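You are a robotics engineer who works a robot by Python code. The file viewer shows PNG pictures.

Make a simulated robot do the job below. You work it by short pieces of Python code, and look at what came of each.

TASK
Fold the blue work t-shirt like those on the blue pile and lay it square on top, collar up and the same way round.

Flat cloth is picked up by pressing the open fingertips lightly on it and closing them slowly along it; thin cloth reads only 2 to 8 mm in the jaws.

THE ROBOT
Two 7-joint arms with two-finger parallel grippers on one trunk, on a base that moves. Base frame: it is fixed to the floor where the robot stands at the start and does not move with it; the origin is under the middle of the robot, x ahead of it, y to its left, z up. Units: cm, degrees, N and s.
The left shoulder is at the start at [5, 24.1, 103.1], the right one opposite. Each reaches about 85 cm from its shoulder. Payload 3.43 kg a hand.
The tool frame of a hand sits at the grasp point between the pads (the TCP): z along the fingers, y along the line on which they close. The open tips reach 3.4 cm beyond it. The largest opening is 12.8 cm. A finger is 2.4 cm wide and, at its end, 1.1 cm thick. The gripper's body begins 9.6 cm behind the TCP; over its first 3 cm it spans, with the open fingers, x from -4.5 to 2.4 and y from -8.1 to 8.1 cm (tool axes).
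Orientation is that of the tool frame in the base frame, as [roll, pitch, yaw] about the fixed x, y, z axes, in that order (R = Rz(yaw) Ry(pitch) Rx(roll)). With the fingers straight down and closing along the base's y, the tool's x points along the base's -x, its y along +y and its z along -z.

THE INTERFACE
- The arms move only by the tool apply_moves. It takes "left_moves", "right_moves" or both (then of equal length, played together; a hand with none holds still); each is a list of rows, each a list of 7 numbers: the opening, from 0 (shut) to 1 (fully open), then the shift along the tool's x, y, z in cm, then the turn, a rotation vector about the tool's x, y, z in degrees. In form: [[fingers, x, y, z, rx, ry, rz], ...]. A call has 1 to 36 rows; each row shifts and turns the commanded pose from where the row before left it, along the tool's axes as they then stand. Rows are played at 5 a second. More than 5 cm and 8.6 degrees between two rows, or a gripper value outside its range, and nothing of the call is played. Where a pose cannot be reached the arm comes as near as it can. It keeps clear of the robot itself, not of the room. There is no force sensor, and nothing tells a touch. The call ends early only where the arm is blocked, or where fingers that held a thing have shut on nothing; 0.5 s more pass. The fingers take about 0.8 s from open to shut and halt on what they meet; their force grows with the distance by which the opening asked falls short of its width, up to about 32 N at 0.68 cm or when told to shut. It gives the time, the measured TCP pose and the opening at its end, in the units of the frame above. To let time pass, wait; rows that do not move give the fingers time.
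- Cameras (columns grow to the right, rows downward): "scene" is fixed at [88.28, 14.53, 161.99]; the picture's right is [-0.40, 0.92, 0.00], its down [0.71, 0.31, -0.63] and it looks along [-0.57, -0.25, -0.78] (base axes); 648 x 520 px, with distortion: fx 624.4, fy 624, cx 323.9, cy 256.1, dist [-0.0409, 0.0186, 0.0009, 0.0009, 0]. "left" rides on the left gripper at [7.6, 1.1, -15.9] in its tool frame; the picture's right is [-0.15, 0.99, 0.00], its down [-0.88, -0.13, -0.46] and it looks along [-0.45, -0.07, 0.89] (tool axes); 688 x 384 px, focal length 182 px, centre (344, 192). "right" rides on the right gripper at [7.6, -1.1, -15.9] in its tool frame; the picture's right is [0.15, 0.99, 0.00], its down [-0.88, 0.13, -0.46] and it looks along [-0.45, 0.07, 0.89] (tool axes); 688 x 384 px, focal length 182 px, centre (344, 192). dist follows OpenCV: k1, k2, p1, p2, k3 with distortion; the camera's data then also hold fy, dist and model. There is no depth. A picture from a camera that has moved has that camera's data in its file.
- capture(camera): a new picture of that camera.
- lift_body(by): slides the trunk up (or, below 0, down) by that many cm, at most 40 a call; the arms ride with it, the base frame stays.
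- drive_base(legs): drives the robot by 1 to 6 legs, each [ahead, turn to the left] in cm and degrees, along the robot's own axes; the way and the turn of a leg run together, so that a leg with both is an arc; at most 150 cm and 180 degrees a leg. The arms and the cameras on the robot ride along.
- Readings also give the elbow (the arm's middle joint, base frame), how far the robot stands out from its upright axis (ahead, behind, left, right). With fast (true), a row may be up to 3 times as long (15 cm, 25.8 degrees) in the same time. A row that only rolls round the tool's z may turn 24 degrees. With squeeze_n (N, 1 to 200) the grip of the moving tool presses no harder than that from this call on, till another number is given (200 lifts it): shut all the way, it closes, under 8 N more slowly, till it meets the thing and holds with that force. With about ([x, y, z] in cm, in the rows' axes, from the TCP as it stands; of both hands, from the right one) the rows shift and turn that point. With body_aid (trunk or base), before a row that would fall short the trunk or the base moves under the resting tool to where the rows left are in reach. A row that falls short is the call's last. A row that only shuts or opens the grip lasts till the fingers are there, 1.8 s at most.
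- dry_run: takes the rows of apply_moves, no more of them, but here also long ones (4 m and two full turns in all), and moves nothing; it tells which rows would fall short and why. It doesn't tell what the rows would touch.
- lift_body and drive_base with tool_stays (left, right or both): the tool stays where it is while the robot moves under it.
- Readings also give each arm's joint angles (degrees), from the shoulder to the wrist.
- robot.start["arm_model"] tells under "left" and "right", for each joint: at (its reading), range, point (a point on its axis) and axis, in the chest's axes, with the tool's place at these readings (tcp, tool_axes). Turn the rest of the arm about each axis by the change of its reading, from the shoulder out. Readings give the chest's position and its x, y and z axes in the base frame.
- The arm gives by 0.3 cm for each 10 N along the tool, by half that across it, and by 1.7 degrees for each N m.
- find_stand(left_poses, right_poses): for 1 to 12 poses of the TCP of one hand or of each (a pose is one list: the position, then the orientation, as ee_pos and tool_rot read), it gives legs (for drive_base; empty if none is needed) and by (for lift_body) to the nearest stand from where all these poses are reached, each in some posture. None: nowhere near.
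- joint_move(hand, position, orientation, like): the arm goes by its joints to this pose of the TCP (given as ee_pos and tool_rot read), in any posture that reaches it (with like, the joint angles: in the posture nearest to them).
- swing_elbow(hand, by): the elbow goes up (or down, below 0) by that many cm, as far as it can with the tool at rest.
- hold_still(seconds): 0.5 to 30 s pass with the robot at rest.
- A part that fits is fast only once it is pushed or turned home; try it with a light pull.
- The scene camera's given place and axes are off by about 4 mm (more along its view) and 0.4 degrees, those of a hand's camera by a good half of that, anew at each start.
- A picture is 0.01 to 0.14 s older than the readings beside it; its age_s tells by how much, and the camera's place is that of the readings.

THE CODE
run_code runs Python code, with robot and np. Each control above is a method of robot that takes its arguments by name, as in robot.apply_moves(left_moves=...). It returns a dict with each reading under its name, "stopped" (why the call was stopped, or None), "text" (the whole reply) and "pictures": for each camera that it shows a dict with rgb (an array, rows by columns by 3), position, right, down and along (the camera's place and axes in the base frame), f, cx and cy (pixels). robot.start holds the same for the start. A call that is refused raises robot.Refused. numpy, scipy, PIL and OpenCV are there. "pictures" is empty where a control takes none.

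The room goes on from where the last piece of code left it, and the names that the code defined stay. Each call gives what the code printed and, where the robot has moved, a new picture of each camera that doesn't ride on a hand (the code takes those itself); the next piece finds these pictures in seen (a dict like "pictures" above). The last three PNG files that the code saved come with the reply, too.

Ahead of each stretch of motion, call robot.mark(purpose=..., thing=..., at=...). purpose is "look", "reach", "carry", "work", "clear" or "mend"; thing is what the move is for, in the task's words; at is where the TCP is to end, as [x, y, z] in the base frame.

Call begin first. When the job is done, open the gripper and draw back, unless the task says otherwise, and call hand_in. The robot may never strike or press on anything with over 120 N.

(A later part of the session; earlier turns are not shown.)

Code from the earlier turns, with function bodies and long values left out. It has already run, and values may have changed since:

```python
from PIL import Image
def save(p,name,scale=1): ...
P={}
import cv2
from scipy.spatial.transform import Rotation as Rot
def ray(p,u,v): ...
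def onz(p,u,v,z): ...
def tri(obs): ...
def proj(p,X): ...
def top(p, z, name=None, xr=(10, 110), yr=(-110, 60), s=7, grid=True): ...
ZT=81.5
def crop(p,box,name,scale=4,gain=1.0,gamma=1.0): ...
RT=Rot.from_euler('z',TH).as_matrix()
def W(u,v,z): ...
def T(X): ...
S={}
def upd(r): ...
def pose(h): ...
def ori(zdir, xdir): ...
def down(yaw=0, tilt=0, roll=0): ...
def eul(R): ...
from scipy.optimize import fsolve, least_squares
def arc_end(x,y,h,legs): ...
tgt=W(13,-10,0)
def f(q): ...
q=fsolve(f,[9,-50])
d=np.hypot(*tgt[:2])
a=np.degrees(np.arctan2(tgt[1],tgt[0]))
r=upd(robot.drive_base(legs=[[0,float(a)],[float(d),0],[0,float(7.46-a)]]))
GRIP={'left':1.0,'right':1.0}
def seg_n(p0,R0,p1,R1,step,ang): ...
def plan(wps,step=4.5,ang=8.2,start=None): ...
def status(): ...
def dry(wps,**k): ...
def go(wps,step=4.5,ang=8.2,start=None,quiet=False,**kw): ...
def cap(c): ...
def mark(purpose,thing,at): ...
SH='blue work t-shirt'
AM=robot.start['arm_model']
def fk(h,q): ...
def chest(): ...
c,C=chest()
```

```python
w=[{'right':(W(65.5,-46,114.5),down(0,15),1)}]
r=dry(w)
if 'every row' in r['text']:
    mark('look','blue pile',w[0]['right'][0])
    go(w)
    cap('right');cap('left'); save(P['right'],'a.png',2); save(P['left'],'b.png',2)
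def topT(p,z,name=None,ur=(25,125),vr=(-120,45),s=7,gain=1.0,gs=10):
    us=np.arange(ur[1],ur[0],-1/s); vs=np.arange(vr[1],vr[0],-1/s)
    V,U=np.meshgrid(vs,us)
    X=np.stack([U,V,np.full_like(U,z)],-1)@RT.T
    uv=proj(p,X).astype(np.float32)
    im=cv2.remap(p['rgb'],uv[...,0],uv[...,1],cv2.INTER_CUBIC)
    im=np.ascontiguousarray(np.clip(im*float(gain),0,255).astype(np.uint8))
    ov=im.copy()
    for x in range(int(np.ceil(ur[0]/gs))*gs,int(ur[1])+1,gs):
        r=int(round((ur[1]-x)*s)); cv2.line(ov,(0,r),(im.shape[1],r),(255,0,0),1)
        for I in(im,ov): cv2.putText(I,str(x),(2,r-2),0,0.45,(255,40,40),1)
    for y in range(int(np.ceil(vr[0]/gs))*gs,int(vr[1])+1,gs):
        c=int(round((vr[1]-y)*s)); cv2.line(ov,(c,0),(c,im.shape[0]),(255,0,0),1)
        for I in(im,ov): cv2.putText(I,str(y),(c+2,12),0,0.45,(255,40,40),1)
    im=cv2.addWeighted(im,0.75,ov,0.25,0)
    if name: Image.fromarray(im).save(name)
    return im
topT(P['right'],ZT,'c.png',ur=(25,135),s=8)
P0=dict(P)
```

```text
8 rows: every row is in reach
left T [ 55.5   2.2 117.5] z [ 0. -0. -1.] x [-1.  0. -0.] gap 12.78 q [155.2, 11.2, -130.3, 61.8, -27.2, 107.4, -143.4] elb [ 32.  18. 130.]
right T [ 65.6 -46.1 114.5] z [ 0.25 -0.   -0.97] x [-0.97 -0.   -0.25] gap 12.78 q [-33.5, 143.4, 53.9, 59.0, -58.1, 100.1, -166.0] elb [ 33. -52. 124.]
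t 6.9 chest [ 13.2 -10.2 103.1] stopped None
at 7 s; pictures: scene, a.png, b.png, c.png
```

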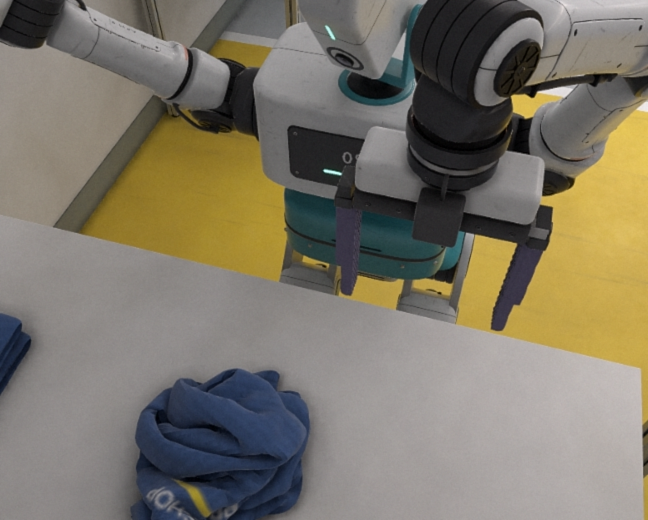

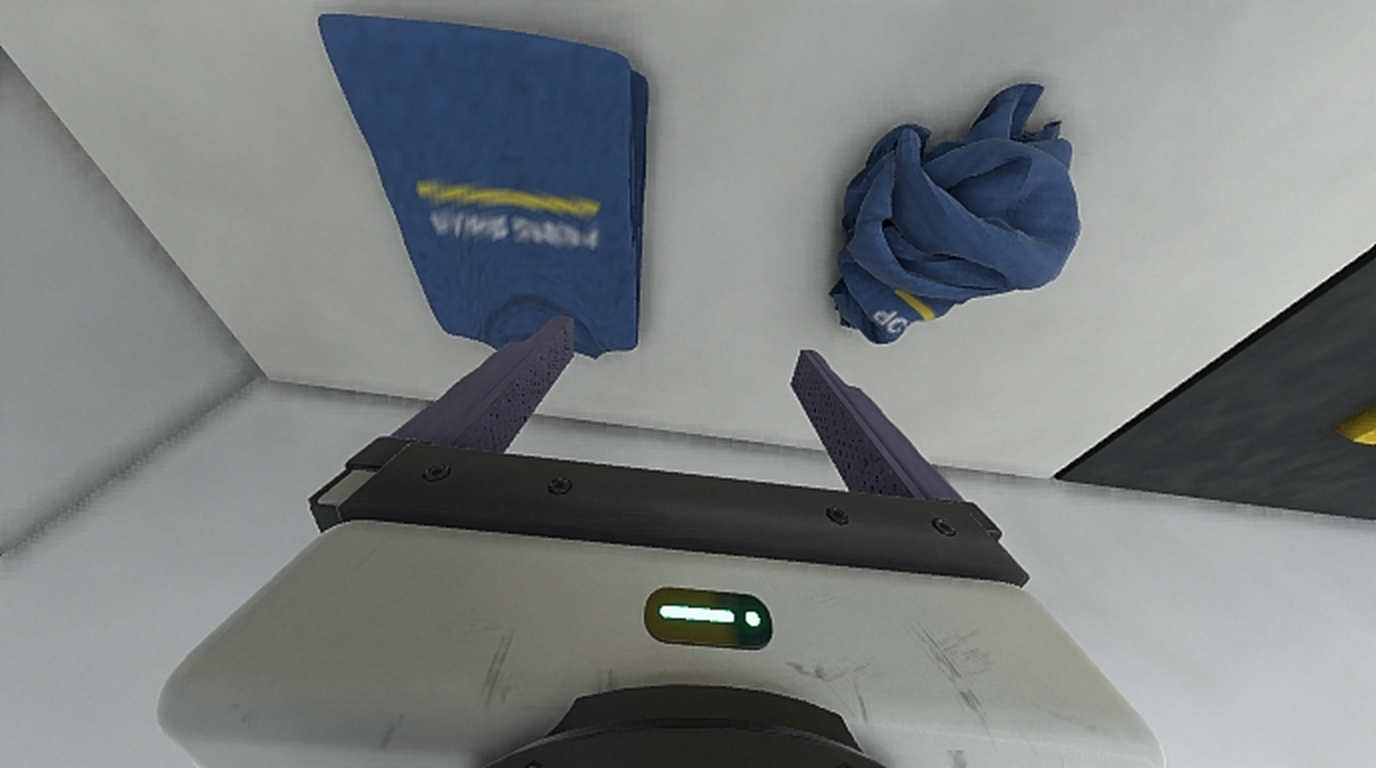

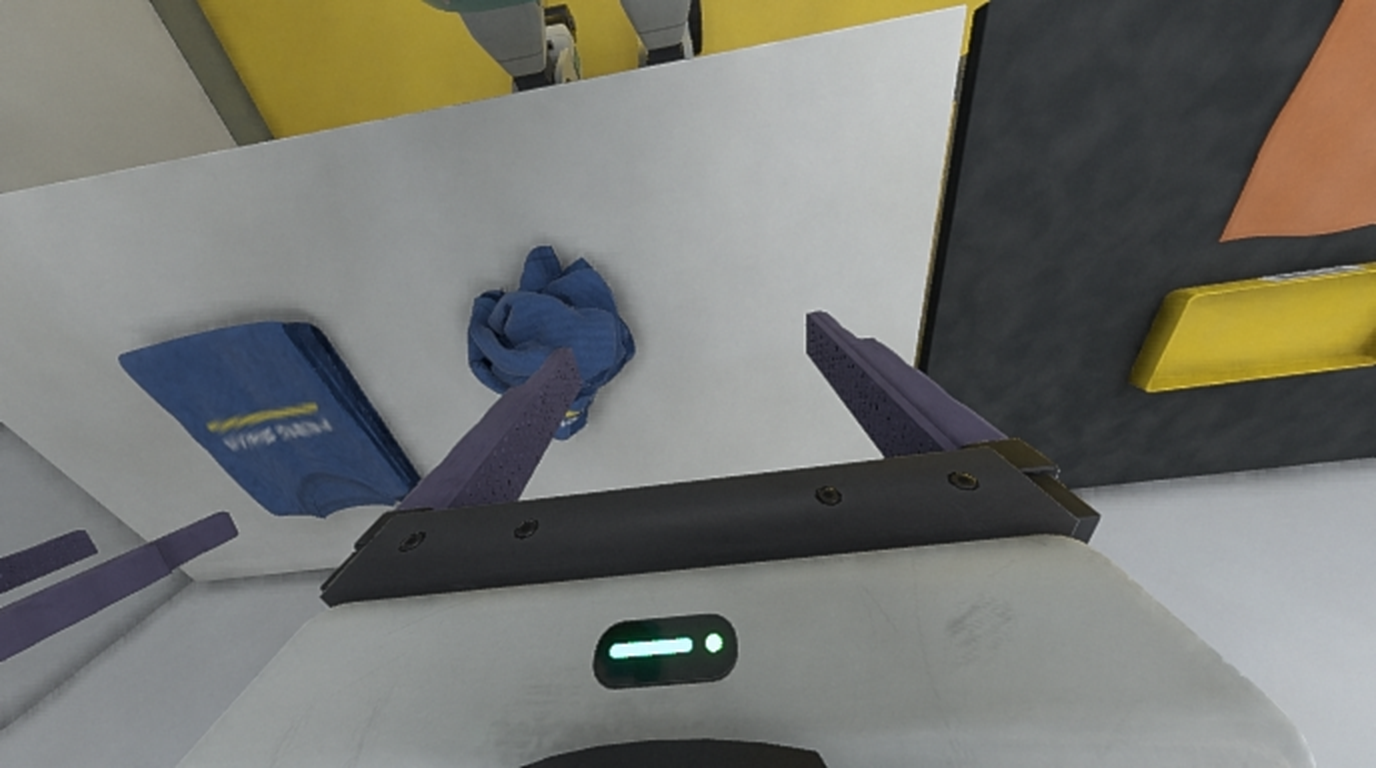

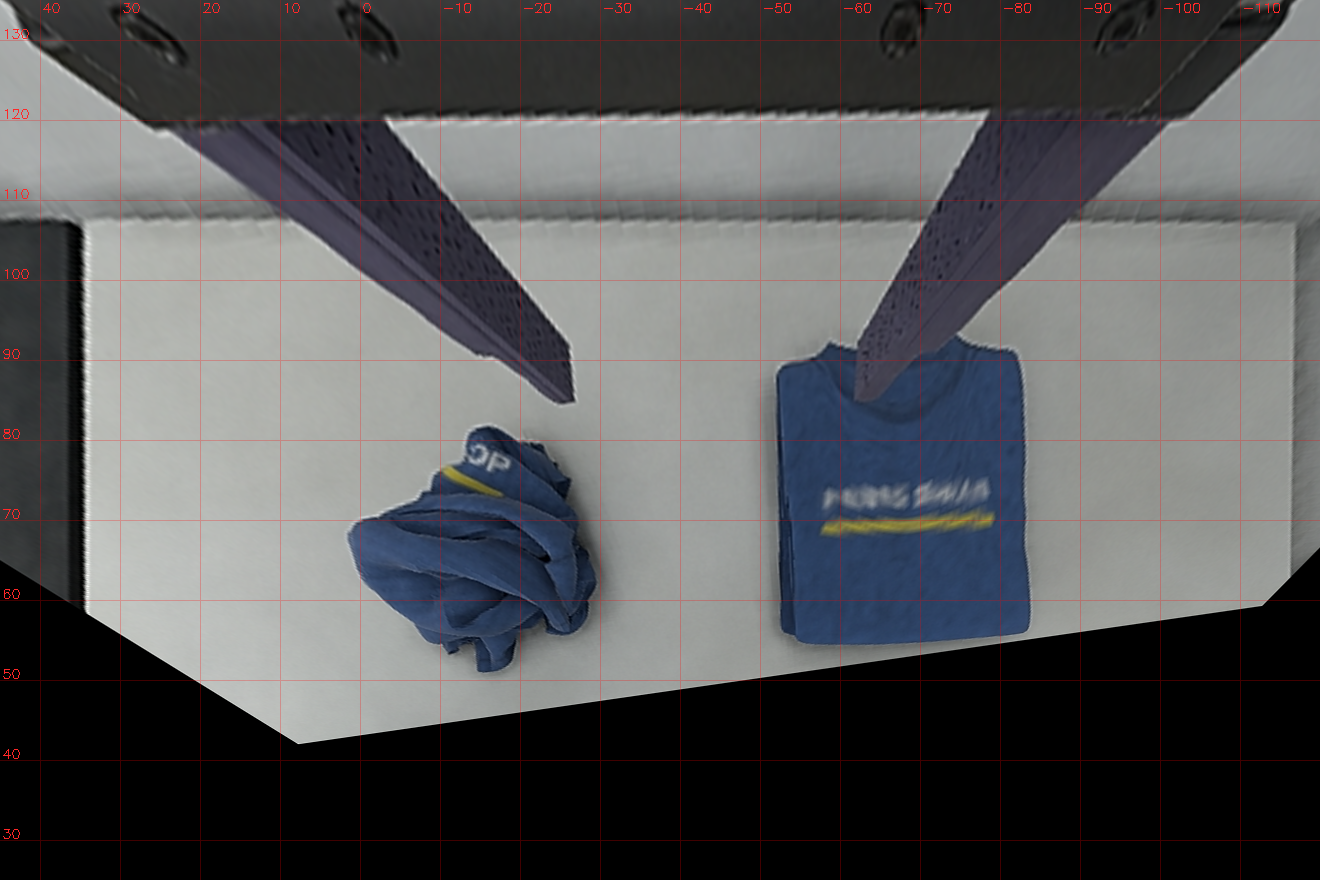

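```python
pr,pl,ps=P0['right'],P0['left'],P0['scene']
def triT(obs):
    X,e=tri(obs); return T(X).round(1),e
print('near right',triT([(pr,160,8),(pl,59.5,178.5)]))
print('far right',triT([(pr,222,166),(pl,137,257)]))
print('bar R',triT([(pr,209,94),(pl,104,213.5)]))
print('bar L',triT([(pr,299,104.5),(pl,158.5,203.5)]))
print('table far left',T(onz(pr,528,239,ZT)),'far right',T(onz(pr,134,189,ZT)))
print('table corner',triT([(ps,641,368),(pl,482.5,3)]))
crop(pr,(400,25,560,185),'a.png',7,1.8)
crop(pl,(220,110,330,230),'b.png',9,1.6)
crop(pl,(50,150,220,270),'c.png',7,1.6)
```

```text
near right (array([ 55.9, -80.2,  85.2]), [0.07, 0.07])
far right (array([ 87.7, -79. ,  85.4]), [0.3, 0.3])
bar R (array([ 68.6, -76.2,  85.5]), [0.13, 0.13])
bar L (array([ 67.7, -56.7,  85.7]), [0.08, 0.08])
table far left [107.26978535  36.2996275   81.5       ] far right [ 107.03889527 -116.93142633   81.5       ]
table corner (array([34.7, 34.8, 81.8]), [0.19, 0.19])
at 7 s; pictures: a.png, b.png, c.png
```

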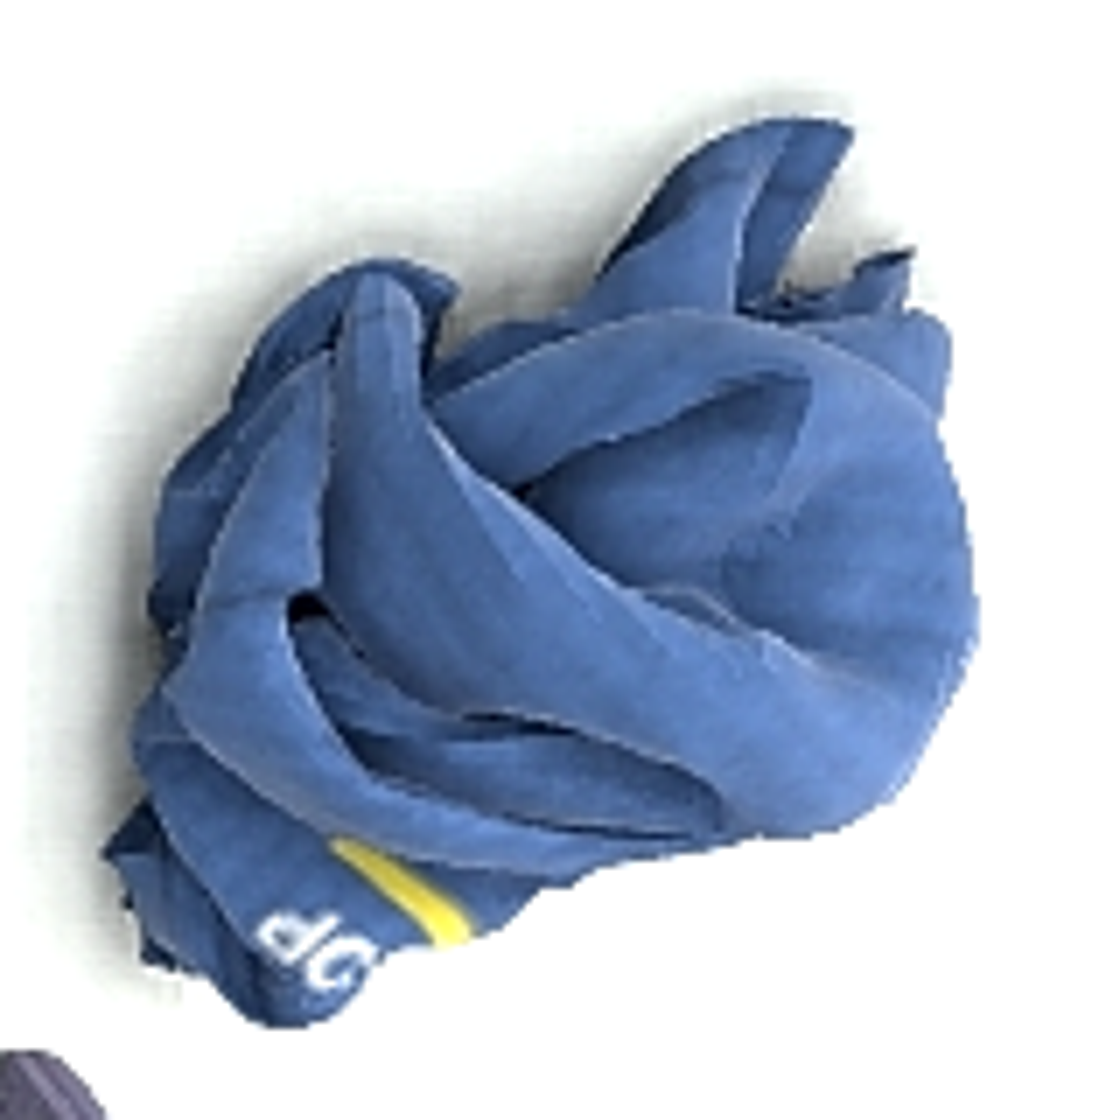

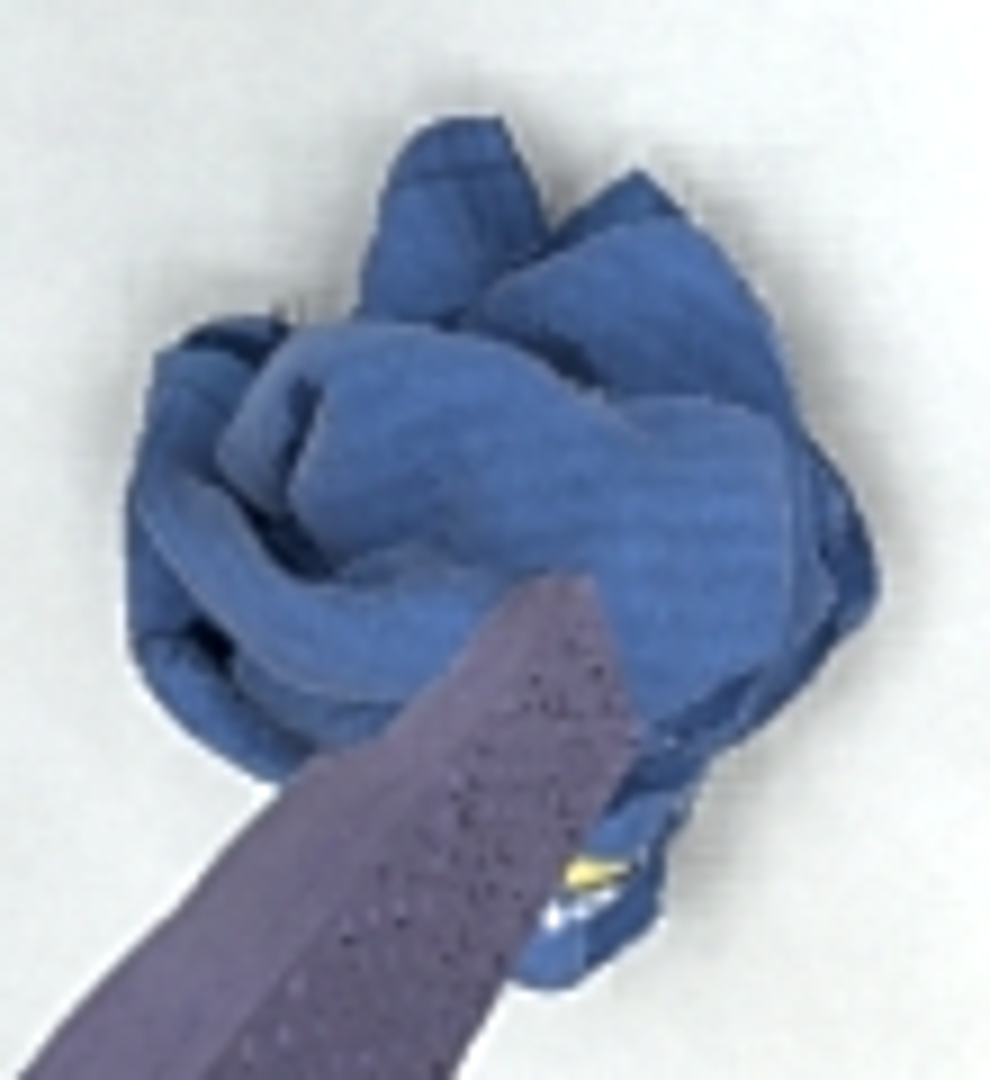

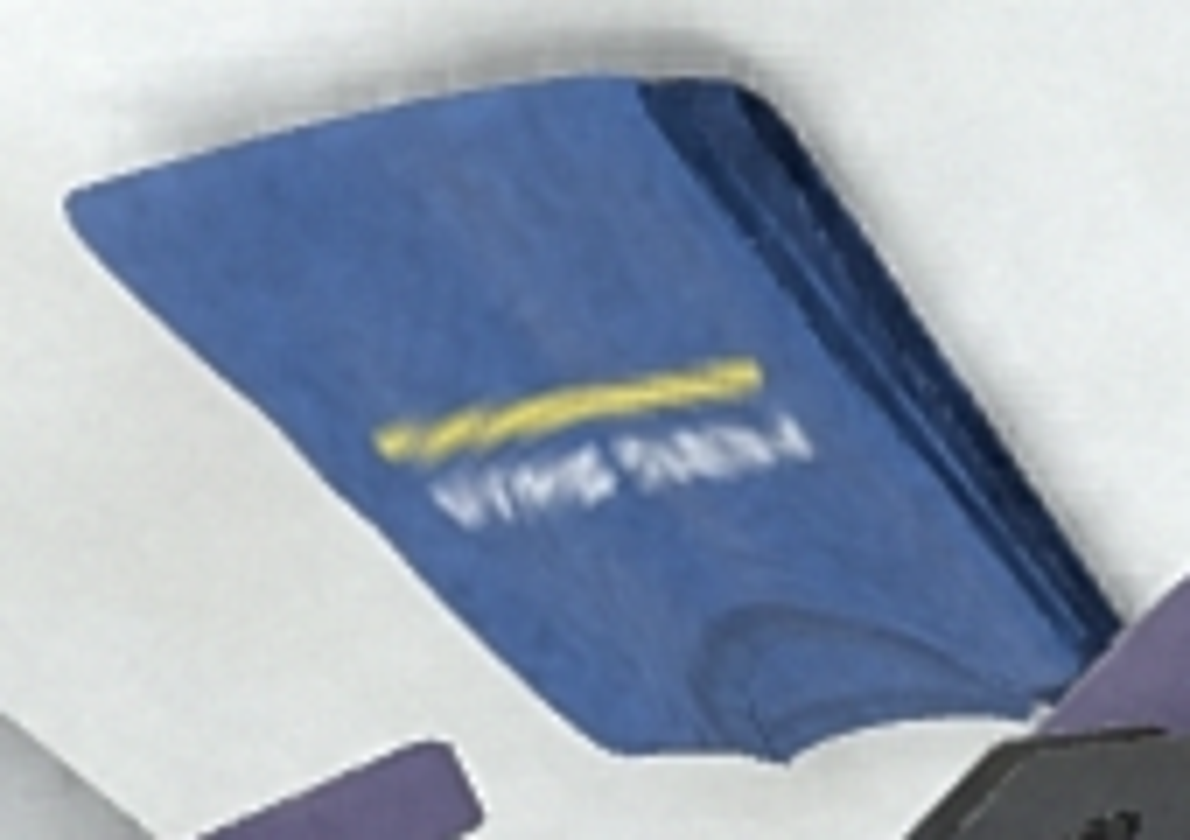

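```python
ZP=85.5
a=topT(pr,ZP,None,ur=(48,96),vr=(-88,-46),s=16,gain=1.7,gs=5)
b=topT(pl,ZP,None,ur=(48,96),vr=(-88,-46),s=16,gain=1.5,gs=5)
Image.fromarray(np.hstack([a,b])).save('a.png')
a=topT(pr,83,None,ur=(45,85),vr=(-35,5),s=14,gain=1.7,gs=5)
b=topT(pl,83,None,ur=(45,85),vr=(-35,5),s=14,gain=1.5,gs=5)
c=topT(ps,83,None,ur=(45,85),vr=(-35,5),s=14,gain=1.6,gs=5)
Image.fromarray(np.hstack([a,b,c])).save('b.png')
# features
def cr(box,s,x,y): return box[0]+x/s-0.5, box[1]+y/s-0.5
A=(400,25);B=(220,110);Sx=(110,350)
print('tab tip',triT([(pr,*cr(A,7,850,125)),(pl,*cr(B,9,500,120)),(ps,*cr(Sx,6,1015,140))]))
print('ridge end',triT([(pr,*cr(A,7,375,275)),(pl,*cr(B,9,160,355))]))
print('top ridge',triT([(pr,*cr(A,7,810,375)),(ps,*cr(Sx,6,760,120))]))
print('ridge2',triT([(pr,*cr(A,7,725,825)),(ps,*cr(Sx,6,785,560))]))
```

```text
tab tip (array([ 50.7, -15.3,  82.6]), [0.45, 0.11, 0.54])
ridge end (array([ 55.8, -27. ,  84.2]), [0.18, 0.18])
top ridge (array([ 55.7, -18.7,  91. ]), [0.3, 0.3])
ridge2 (array([ 65.7, -14.3,  93.2]), [0.55, 0.55])
at 7 s; pictures: a.png, b.png
```

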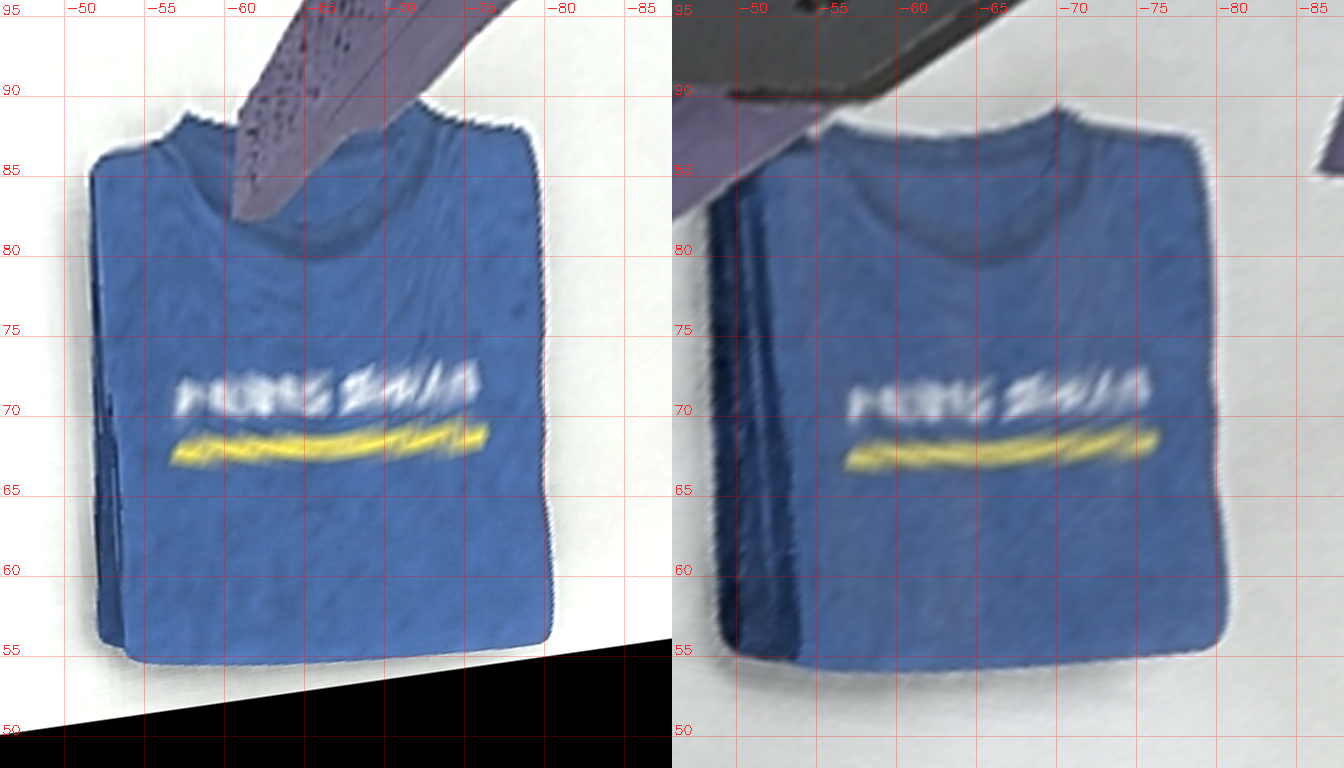

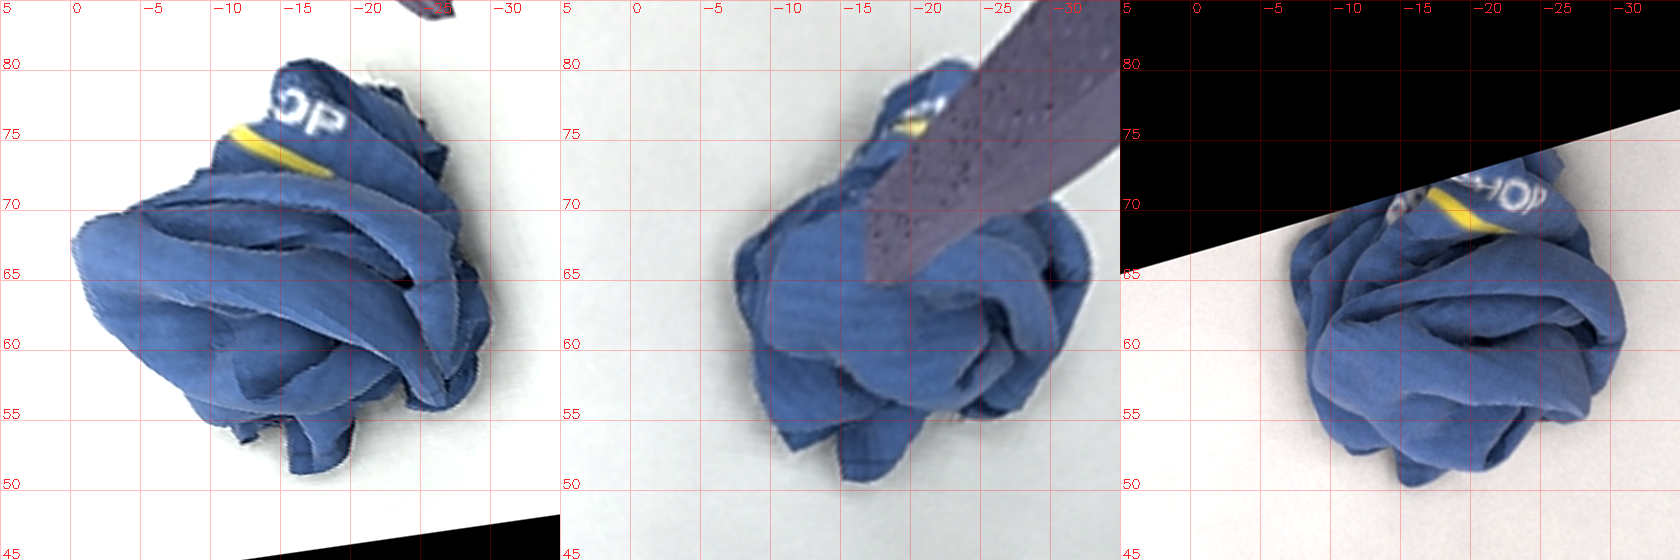

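```python
PILE=dict(c=(71.2,-66.3),ang=2.7,w=27,l=33,z=85.5)
def ik(h,p,R,q0=None,dz=0,tries=1,seed=0,cC=None,wq=0.0):
    c,C=cC if cC else chest(); c=c+np.array([0,0,dz])
    pl_=C.T@(np.array(p)-c); Rl=C.T@R.as_matrix()
    rg=np.array(AM[h]['range']); mid=rg.mean(1); half=(rg[:,1]-rg[:,0])/2
    rng=np.random.default_rng(seed); out=[]
    for t in range(tries):
        qi=np.clip(np.array(q0,float),rg[:,0]+1,rg[:,1]-1) if (q0 is not None and t==0) else mid+half*rng.uniform(-.7,.7,7)
        def res(q):
            P_,R_,_=fk(h,q)
            r=[P_-pl_,np.degrees(Rot.from_matrix(R_.T@Rl).as_rotvec())*0.5,0.15*((q-mid)/half)**3]
            if wq: r.append(wq*(q-np.array(q0)))
            return np.concatenate(r)
        s=least_squares(res,qi,bounds=(rg[:,0],rg[:,1]),max_nfev=60)
        P_,R_,pts=fk(h,s.x)
        out.append((round(float(np.linalg.norm(s.fun[:6])),2),round(float(np.min(half-np.abs(s.x-mid))),0),s.x.round(0).tolist(),T(c+C@pts[3]).round(0).tolist()))
    out.sort(key=lambda o:(o[0]>0.3,-o[1] if o[0]<=0.3 else o[0]))
    return out
def over(yaw=0,tilt=0,roll=0,spin=0):
    # fingers down, camera on the far/top side; tilt>0 points the fingers ahead (along yaw); spin about the fingers
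    return down(yaw,tilt,roll)*Rot.from_euler('z',180+spin,degrees=True)
for dz in(10,19):
    print(dz)
    for h,p,R in[('right',W(57,-26,87),over(10,25)),('right',W(55,-15,165),over(30,90)),('left',W(52,15,112),over(-55,70)),('left',W(52,-10,95),over(-55,70))]:
        print(h,ik(h,p,R,dz=dz,tries=4)[:2])
```

```text
10
right [(0.0, 16.0, [102.0, 47.0, -113.0, 128.0, -118.0, 67.0, 79.0], [40.0, -56.0, 117.0]), (0.01, 16.0, [48.0, 42.0, -54.0, 128.0, -134.0, 99.0, 56.0], [37.0, -54.0, 98.0])]
right [(0.0, 24.0, [146.0, 16.0, -55.0, 59.0, -104.0, 76.0, 29.0], [34.0, -42.0, 139.0]), (0.0, 24.0, [146.0, 16.0, -55.0, 59.0, -104.0, 76.0, 29.0], [34.0, -42.0, 139.0])]
left [(0.0, 14.0, [75.0, 107.0, -62.0, 130.0, -31.0, 40.0, -50.0], [12.0, 44.0, 116.0]), (0.0, 14.0, [72.0, 108.0, -60.0, 130.0, -30.0, 40.0, -51.0], [11.0, 44.0, 116.0])]
left [(0.0, 2.0, [67.0, 55.0, -93.0, 142.0, 5.0, -36.0, -114.0], [36.0, 38.0, 106.0]), (0.0, 2.0, [67.0, 55.0, -93.0, 142.0, 5.0, -36.0, -114.0], [36.0, 38.0, 106.0])]
19
right [(0.01, 21.0, [73.0, 47.0, -100.0, 123.0, -136.0, 70.0, 75.0], [39.0, -56.0, 115.0]), (0.01, 21.0, [34.0, 40.0, -54.0, 123.0, 32.0, -89.0, -129.0], [33.0, -53.0, 102.0])]
right [(0.0, 33.0, [137.0, 28.0, -57.0, 88.0, -106.0, 74.0, 45.0], [36.0, -48.0, 143.0]), (0.0, 33.0, [137.0, 28.0, -57.0, 88.0, -106.0, 74.0, 45.0], [36.0, -48.0, 143.0])]
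left [(0.0, 12.0, [61.0, 108.0, -71.0, 132.0, -18.0, 29.0, -80.0], [12.0, 44.0, 126.0]), (0.0, 12.0, [-17.0, 51.0, 37.0, 132.0, -72.0, 65.0, -34.0], [15.0, 39.0, 104.0])]
left [(0.0, 13.0, [50.0, 53.0, -92.0, 131.0, -15.0, -29.0, -109.0], [34.0, 37.0, 109.0]), (0.0, 13.0, [50.0, 53.0, -92.0, 131.0, -15.0, -29.0, -109.0], [34.0, 37.0, 109.0])]
at 7 s; pictures: none, as the robot has not moved
```

```python
pre=W(51,-27.5,103); Rg=over(10,25)
print(ik('right',pre,Rg,q0=[73,47,-100,123,-136,70,75],dz=19))
pL=W(58,17,115); RL=over(-60,65)
print(ik('left',pL,RL,dz=19,tries=6))
mark('reach',SH,pre)
upd(robot.lift_body(by=19))
q=ik('right',pre,Rg,q0=[73,47,-100,123,-136,70,75])[0]
print(q)
r=upd(robot.joint_move(hand='right',position=pre.tolist(),orientation=eul(Rg),like=q[2]))
status()
cap('right'); save(P['right'],'a.png',2)
```

```text
[(0.0, 2.0, [101.0, 56.0, -96.0, 142.0, -108.0, 81.0, 78.0], [37.0, -59.0, 126.0])]
[(0.0, 29.0, [43.0, 95.0, -40.0, 115.0, -34.0, 45.0, -60.0], [19.0, 45.0, 124.0]), (0.0, 29.0, [43.0, 95.0, -40.0, 115.0, -34.0, 45.0, -60.0], [19.0, 45.0, 124.0]), (0.0, 29.0, [-3.0, 77.0, 18.0, 115.0, -54.0, 58.0, -44.0], [20.0, 44.0, 115.0]), (0.0, 29.0, [-3.0, 77.0, 18.0, 115.0, -54.0, 58.0, -44.0], [20.0, 44.0, 115.0]), (0.0, 22.0, [76.0, 93.0, -71.0, 115.0, 142.0, -47.0, 123.0], [19.0, 45.0, 123.0]), (0.0, 11.0, [145.0, 3.0, 136.0, 115.0, 81.0, 92.0, -147.0], [37.0, 17.0, 146.0])]
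(0.0, 2.0, [101.0, 56.0, -96.0, 142.0, -108.0, 81.0, 78.0], [37.0, -59.0, 126.0])
left T [ 55.5   2.2 136.6] z [ 0. -0. -1.] x [-1.  0. -0.] gap 12.78 q [155.1, 11.2, -130.1, 61.6, -27.2, 107.5, -143.3] elb [ 33.  18. 149.]
right T [ 51.  -27.5 103. ] z [ 0.42  0.08 -0.91] x [0.89 0.16 0.42] gap 12.78 q [98.3, 56.0, -92.7, 141.9, -108.2, 82.8, 77.1] elb [ 37. -59. 125.]
t 14.9 chest [ 13.2 -10.2 122. ] stopped None
at 15 s; pictures: scene, a.png
```

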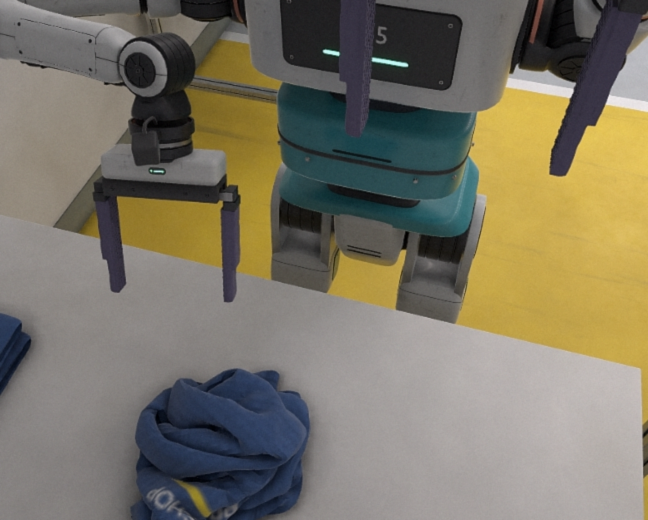

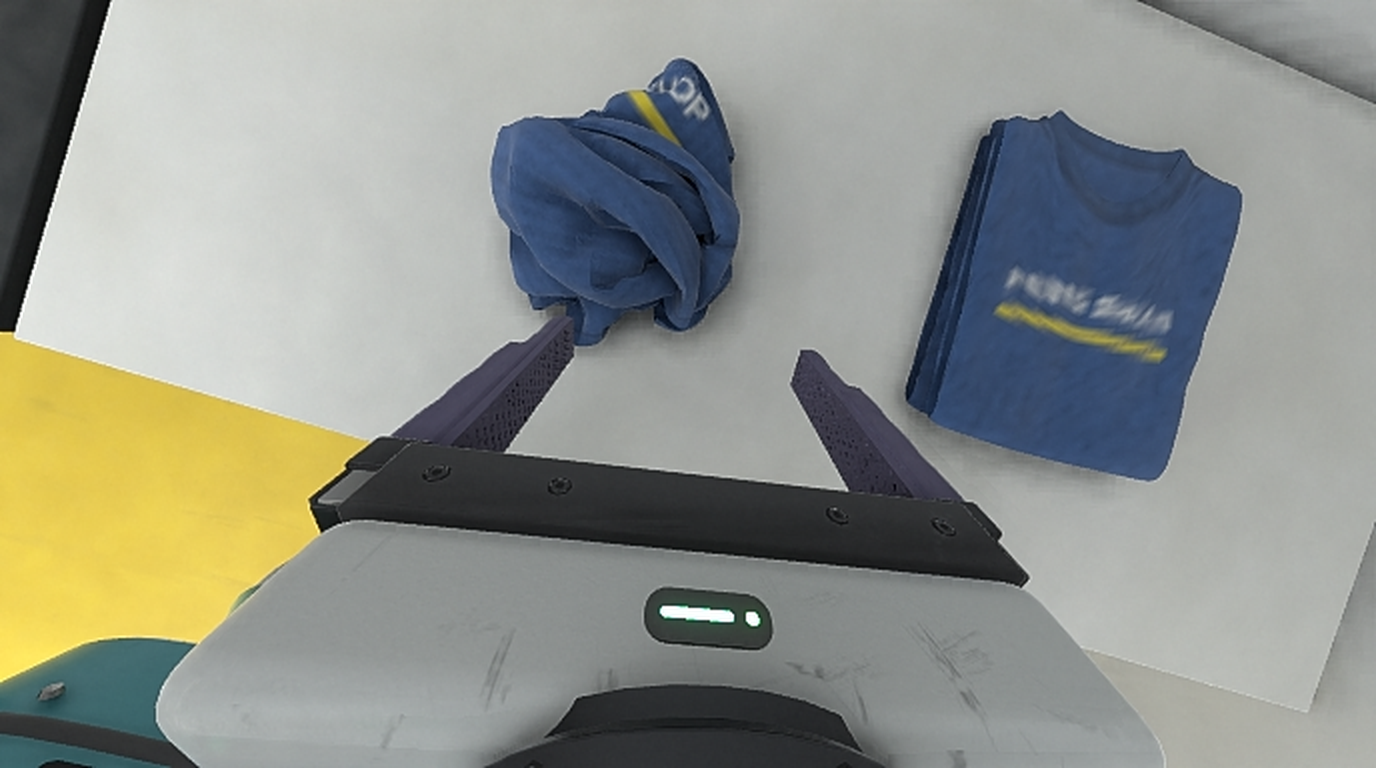

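```python
P1=dict(P); p1=P1['right']
crop(p1,(235,20,385,185),'a.png',7,1.7)
crop(p1,(440,45,630,250),'b.png',5,1.7)
topT(p1,ZP,'c.png',ur=(48,96),vr=(-88,-46),s=16,gain=1.7,gs=5)
```

```text
at 15 s; pictures: a.png, b.png, c.png
```

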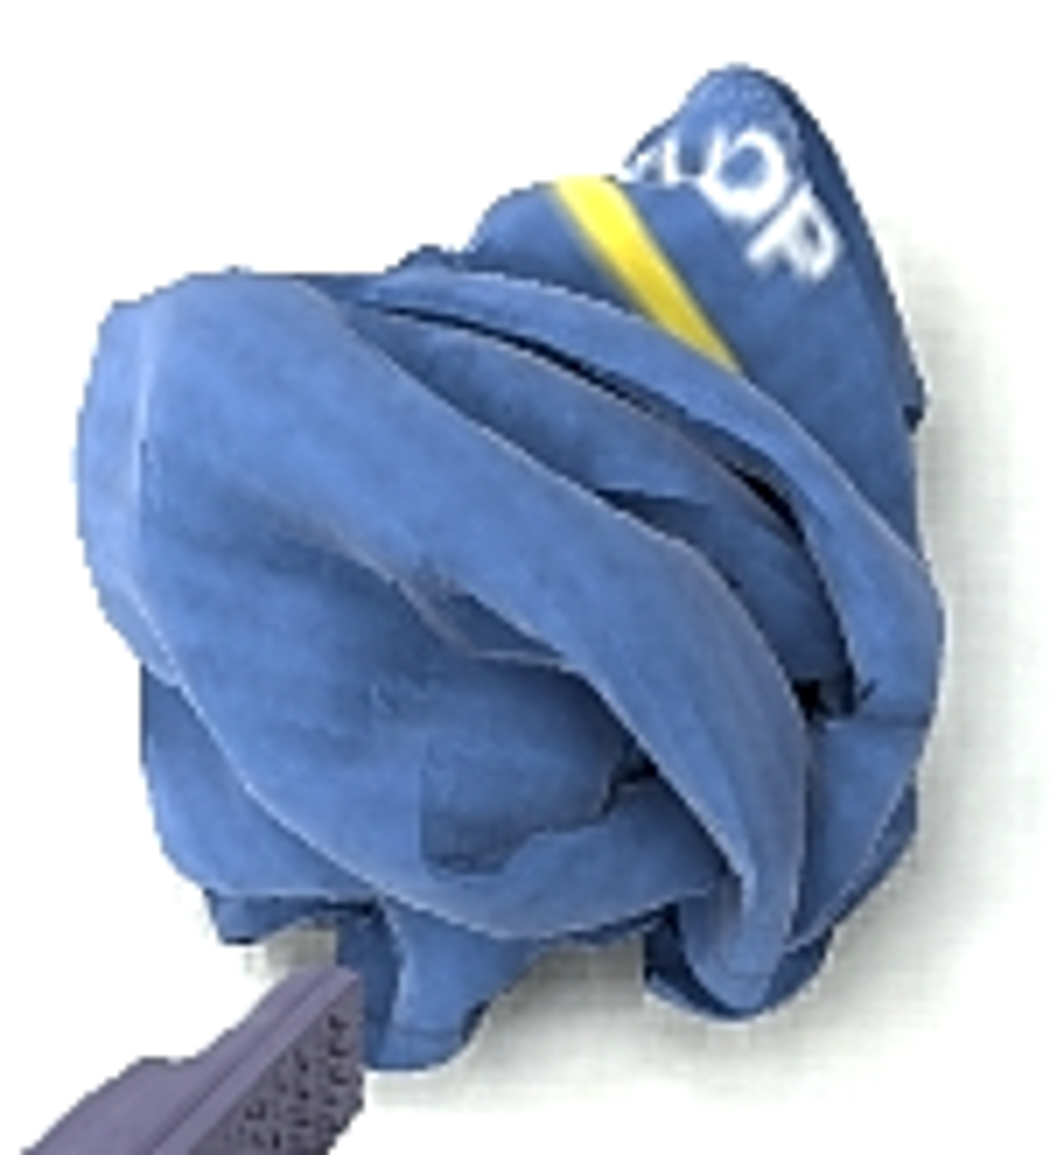

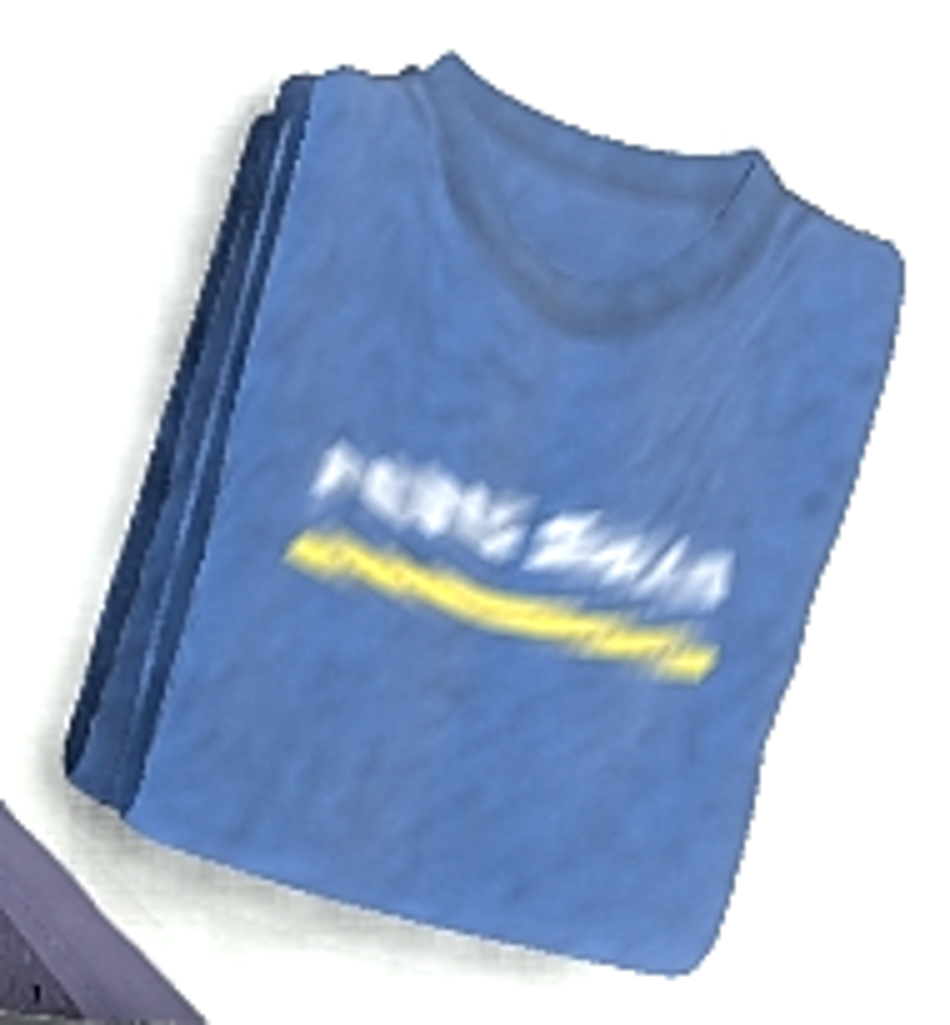

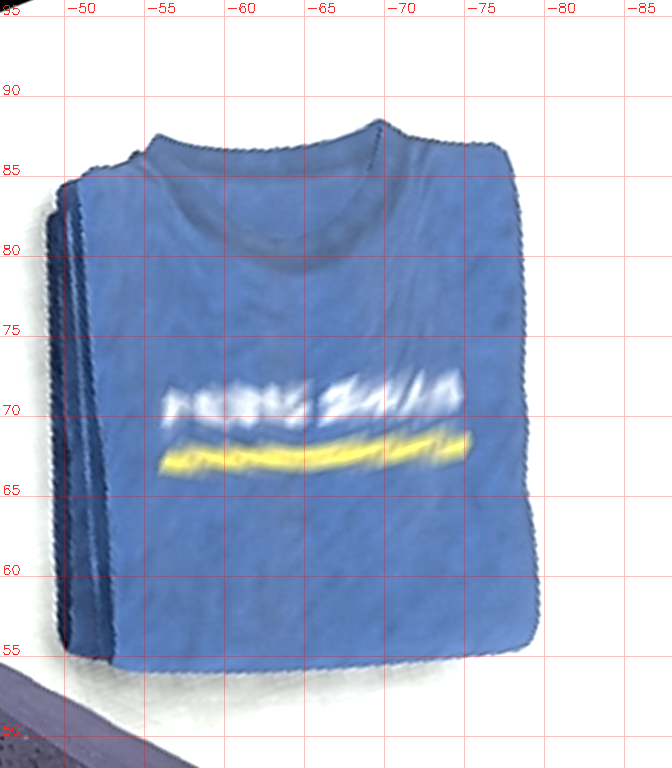

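```python
C1=(235,20)
print('end',triT([(pr,*cr(A,7,375,275)),(pl,*cr(B,9,160,355)),(p1,*cr(C1,7,735,1005))]))
print('crest',triT([(ps,*cr(Sx,6,425,178)),(p1,*cr(C1,7,742,870))]))
print('crest2',triT([(pr,*cr(A,7,420,385)),(p1,*cr(C1,7,742,870))]))
print('under',triT([(pr,*cr(A,7,458,292)),(p1,*cr(C1,7,648,985))]))
print('tab',triT([(pr,*cr(A,7,850,125)),(pl,*cr(B,9,500,120)),(p1,*cr(C1,7,368,1068))]))
print('corner',triT([(pr,*cr(A,7,915,250)),(pl,*cr(B,9,637,170)),(p1,*cr(C1,7,222,940))]))
print('hole',triT([(pr,*cr(A,7,305,605)),(ps,*cr(Sx,6,305,400)),(p1,*cr(C1,7,805,700))]))
```

```text
end (array([ 55.7, -26.7,  84.2]), [0.43, 0.3, 0.58])
crest (array([ 58. , -25.4,  89.5]), [0.07, 0.07])
crest2 (array([ 58.4, -25.3,  86.3]), [0.33, 0.33])
under (array([ 55.8, -23.4,  81.8]), [0.3, 0.3])
tab (array([ 50.8, -15.8,  82.1]), [0.45, 0.23, 0.62])
corner (array([ 53. , -11.7,  82.6]), [0.35, 0.2, 0.27])
hole (array([ 63.2, -26.1,  87.9]), [0.58, 0.33, 0.62])
at 15 s; pictures: none, as the robot has not moved
```

```python
def tipto(tip,R): return np.array(tip)-3.4*R.apply([0,0,1])
Rg=over(10,38)
g=tipto(W(58.0,-25.9,84.3),Rg)
w=[{'right':(g-6*Rg.apply([0,0,1]),Rg,0.42)},{'right':(g,Rg,0.42),'step':2.5}]
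r=dry(w)
if 'every row' in r['text']:
    mark('reach',SH,g)
    go(w)
    cap('right'); crop(P['right'],(200,40,490,260),'a.png',4,1.5)
```

```text
6 rows: every row is in reach
left T [ 55.6   2.2 136.5] z [ 0. -0. -1.] x [-1.  0. -0.] gap 12.78 q [155.2, 11.2, -130.1, 61.7, -27.3, 107.5, -143.3] elb [ 32.  18. 149.]
right T [ 56.  -26.3  86.9] z [ 0.6   0.1  -0.79] x [0.78 0.14 0.61] gap 5.41 q [72.4, 50.2, -109.1, 130.3, -160.6, 69.0, 89.5] elb [ 38. -57. 115.]
t 16.5 chest [ 13.3 -10.2 122.1] stopped None
at 17 s; pictures: scene, a.png
```

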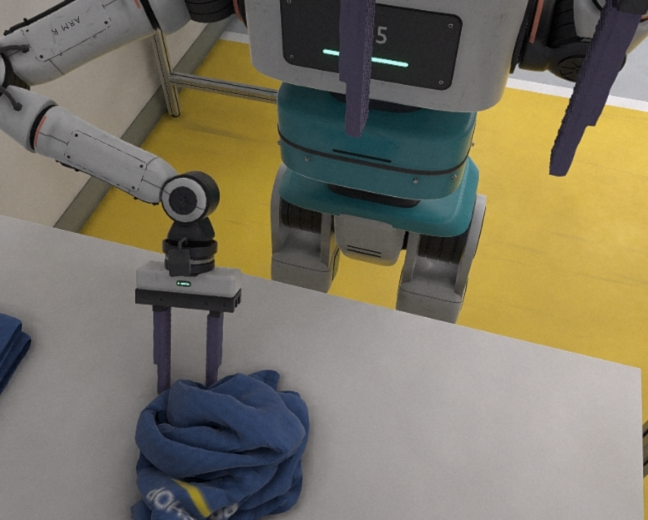

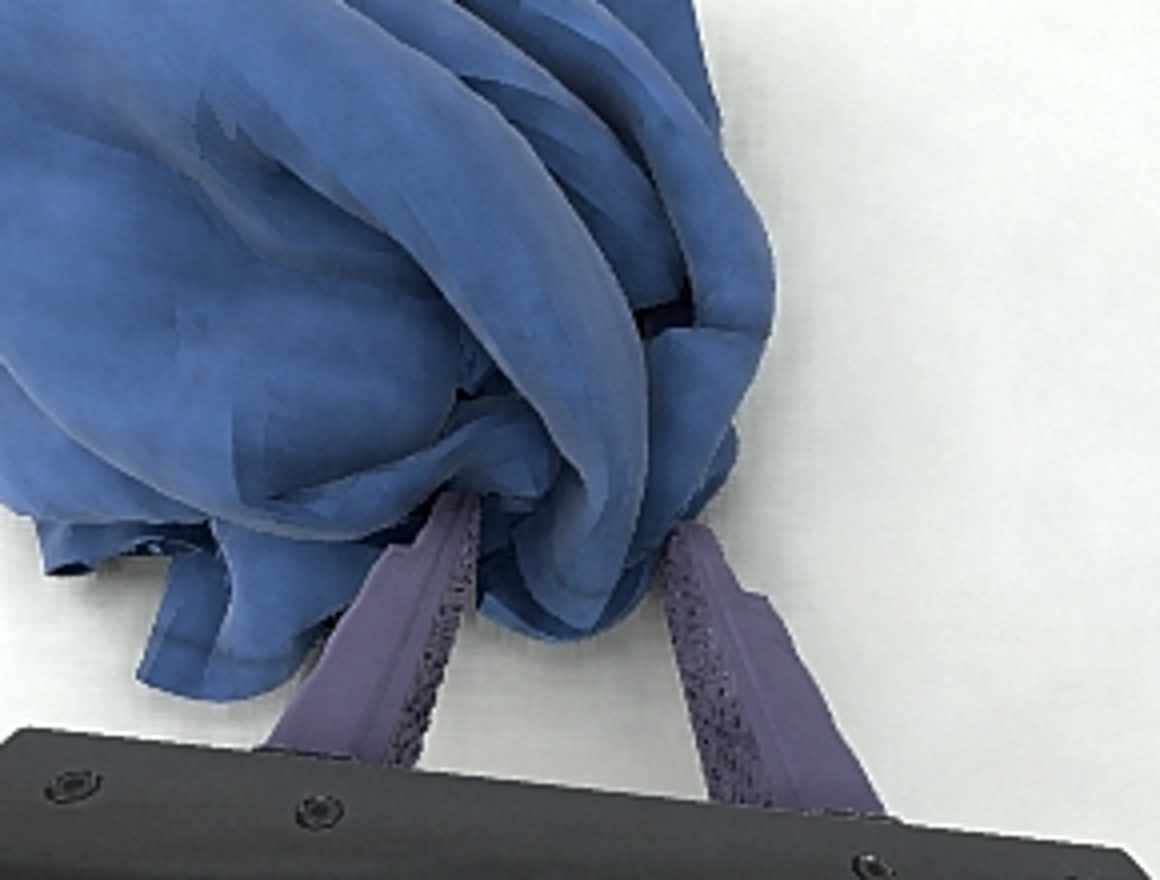

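```python
go([{'right':(None,None,0.0),'n':4},{'right':(None,None,0.0),'n':1}])
pL=W(54,20,118); RL=over(-68,68)
q=ik('left',pL,RL,q0=[43,95,-40,115,-34,45,-60])[0]; print(q)
mark('reach',SH,pL)
upd(robot.joint_move(hand='left',position=pL.tolist(),orientation=eul(RL),like=q[2]))
w=[{'right':(W(59,-24,110),over(15,45),0)},{'right':(W(63,-18,168),over(25,88),0)}]
r=dry(w)
if 'every row' in r['text'] and S['right_finger_gap']>0.1:
    mark('work',SH,w[-1]['right'][0])
    go(w)
    cap('left'); cap('right'); save(P['left'],'a.png',2); save(P['right'],'b.png',1.5)
```

```text
left T [ 55.6   2.2 136.5] z [ 0. -0. -1.] x [-1.  0. -0.] gap 12.78 q [155.1, 11.2, -130.1, 61.7, -27.2, 107.5, -143.3] elb [ 33.  18. 149.]
right T [ 55.9 -26.3  87. ] z [ 0.61  0.1  -0.79] x [0.78 0.14 0.61] gap 0.48 q [72.4, 50.3, -109.1, 130.5, -160.6, 69.0, 89.6] elb [ 38. -57. 115.]
t 25.1 chest [ 13.3 -10.2 122. ] stopped None
(0.0, 34.0, [54.0, 100.0, -50.0, 110.0, -20.0, 60.0, -73.0], [16.0, 45.0, 125.0])
19 rows: every row is in reach
left T [ 54.  20. 118.] z [ 0.34 -0.86 -0.37] x [ 0.14 -0.35  0.93] gap 12.78 q [53.9, 100.0, -49.9, 109.5, -19.9, 59.9, -73.6] elb [ 16.  45. 125.]
right T [ 63.1 -18.1 168. ] z [ 0.91  0.42 -0.04] x [0.04 0.01 1.  ] gap 0.48 q [139.7, 23.3, -64.5, 67.9, -104.1, 69.3, 32.7] elb [ 36. -45. 145.]
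t 33.4 chest [ 13.3 -10.2 122. ] stopped None
at 34 s; pictures: scene, a.png, b.png
```

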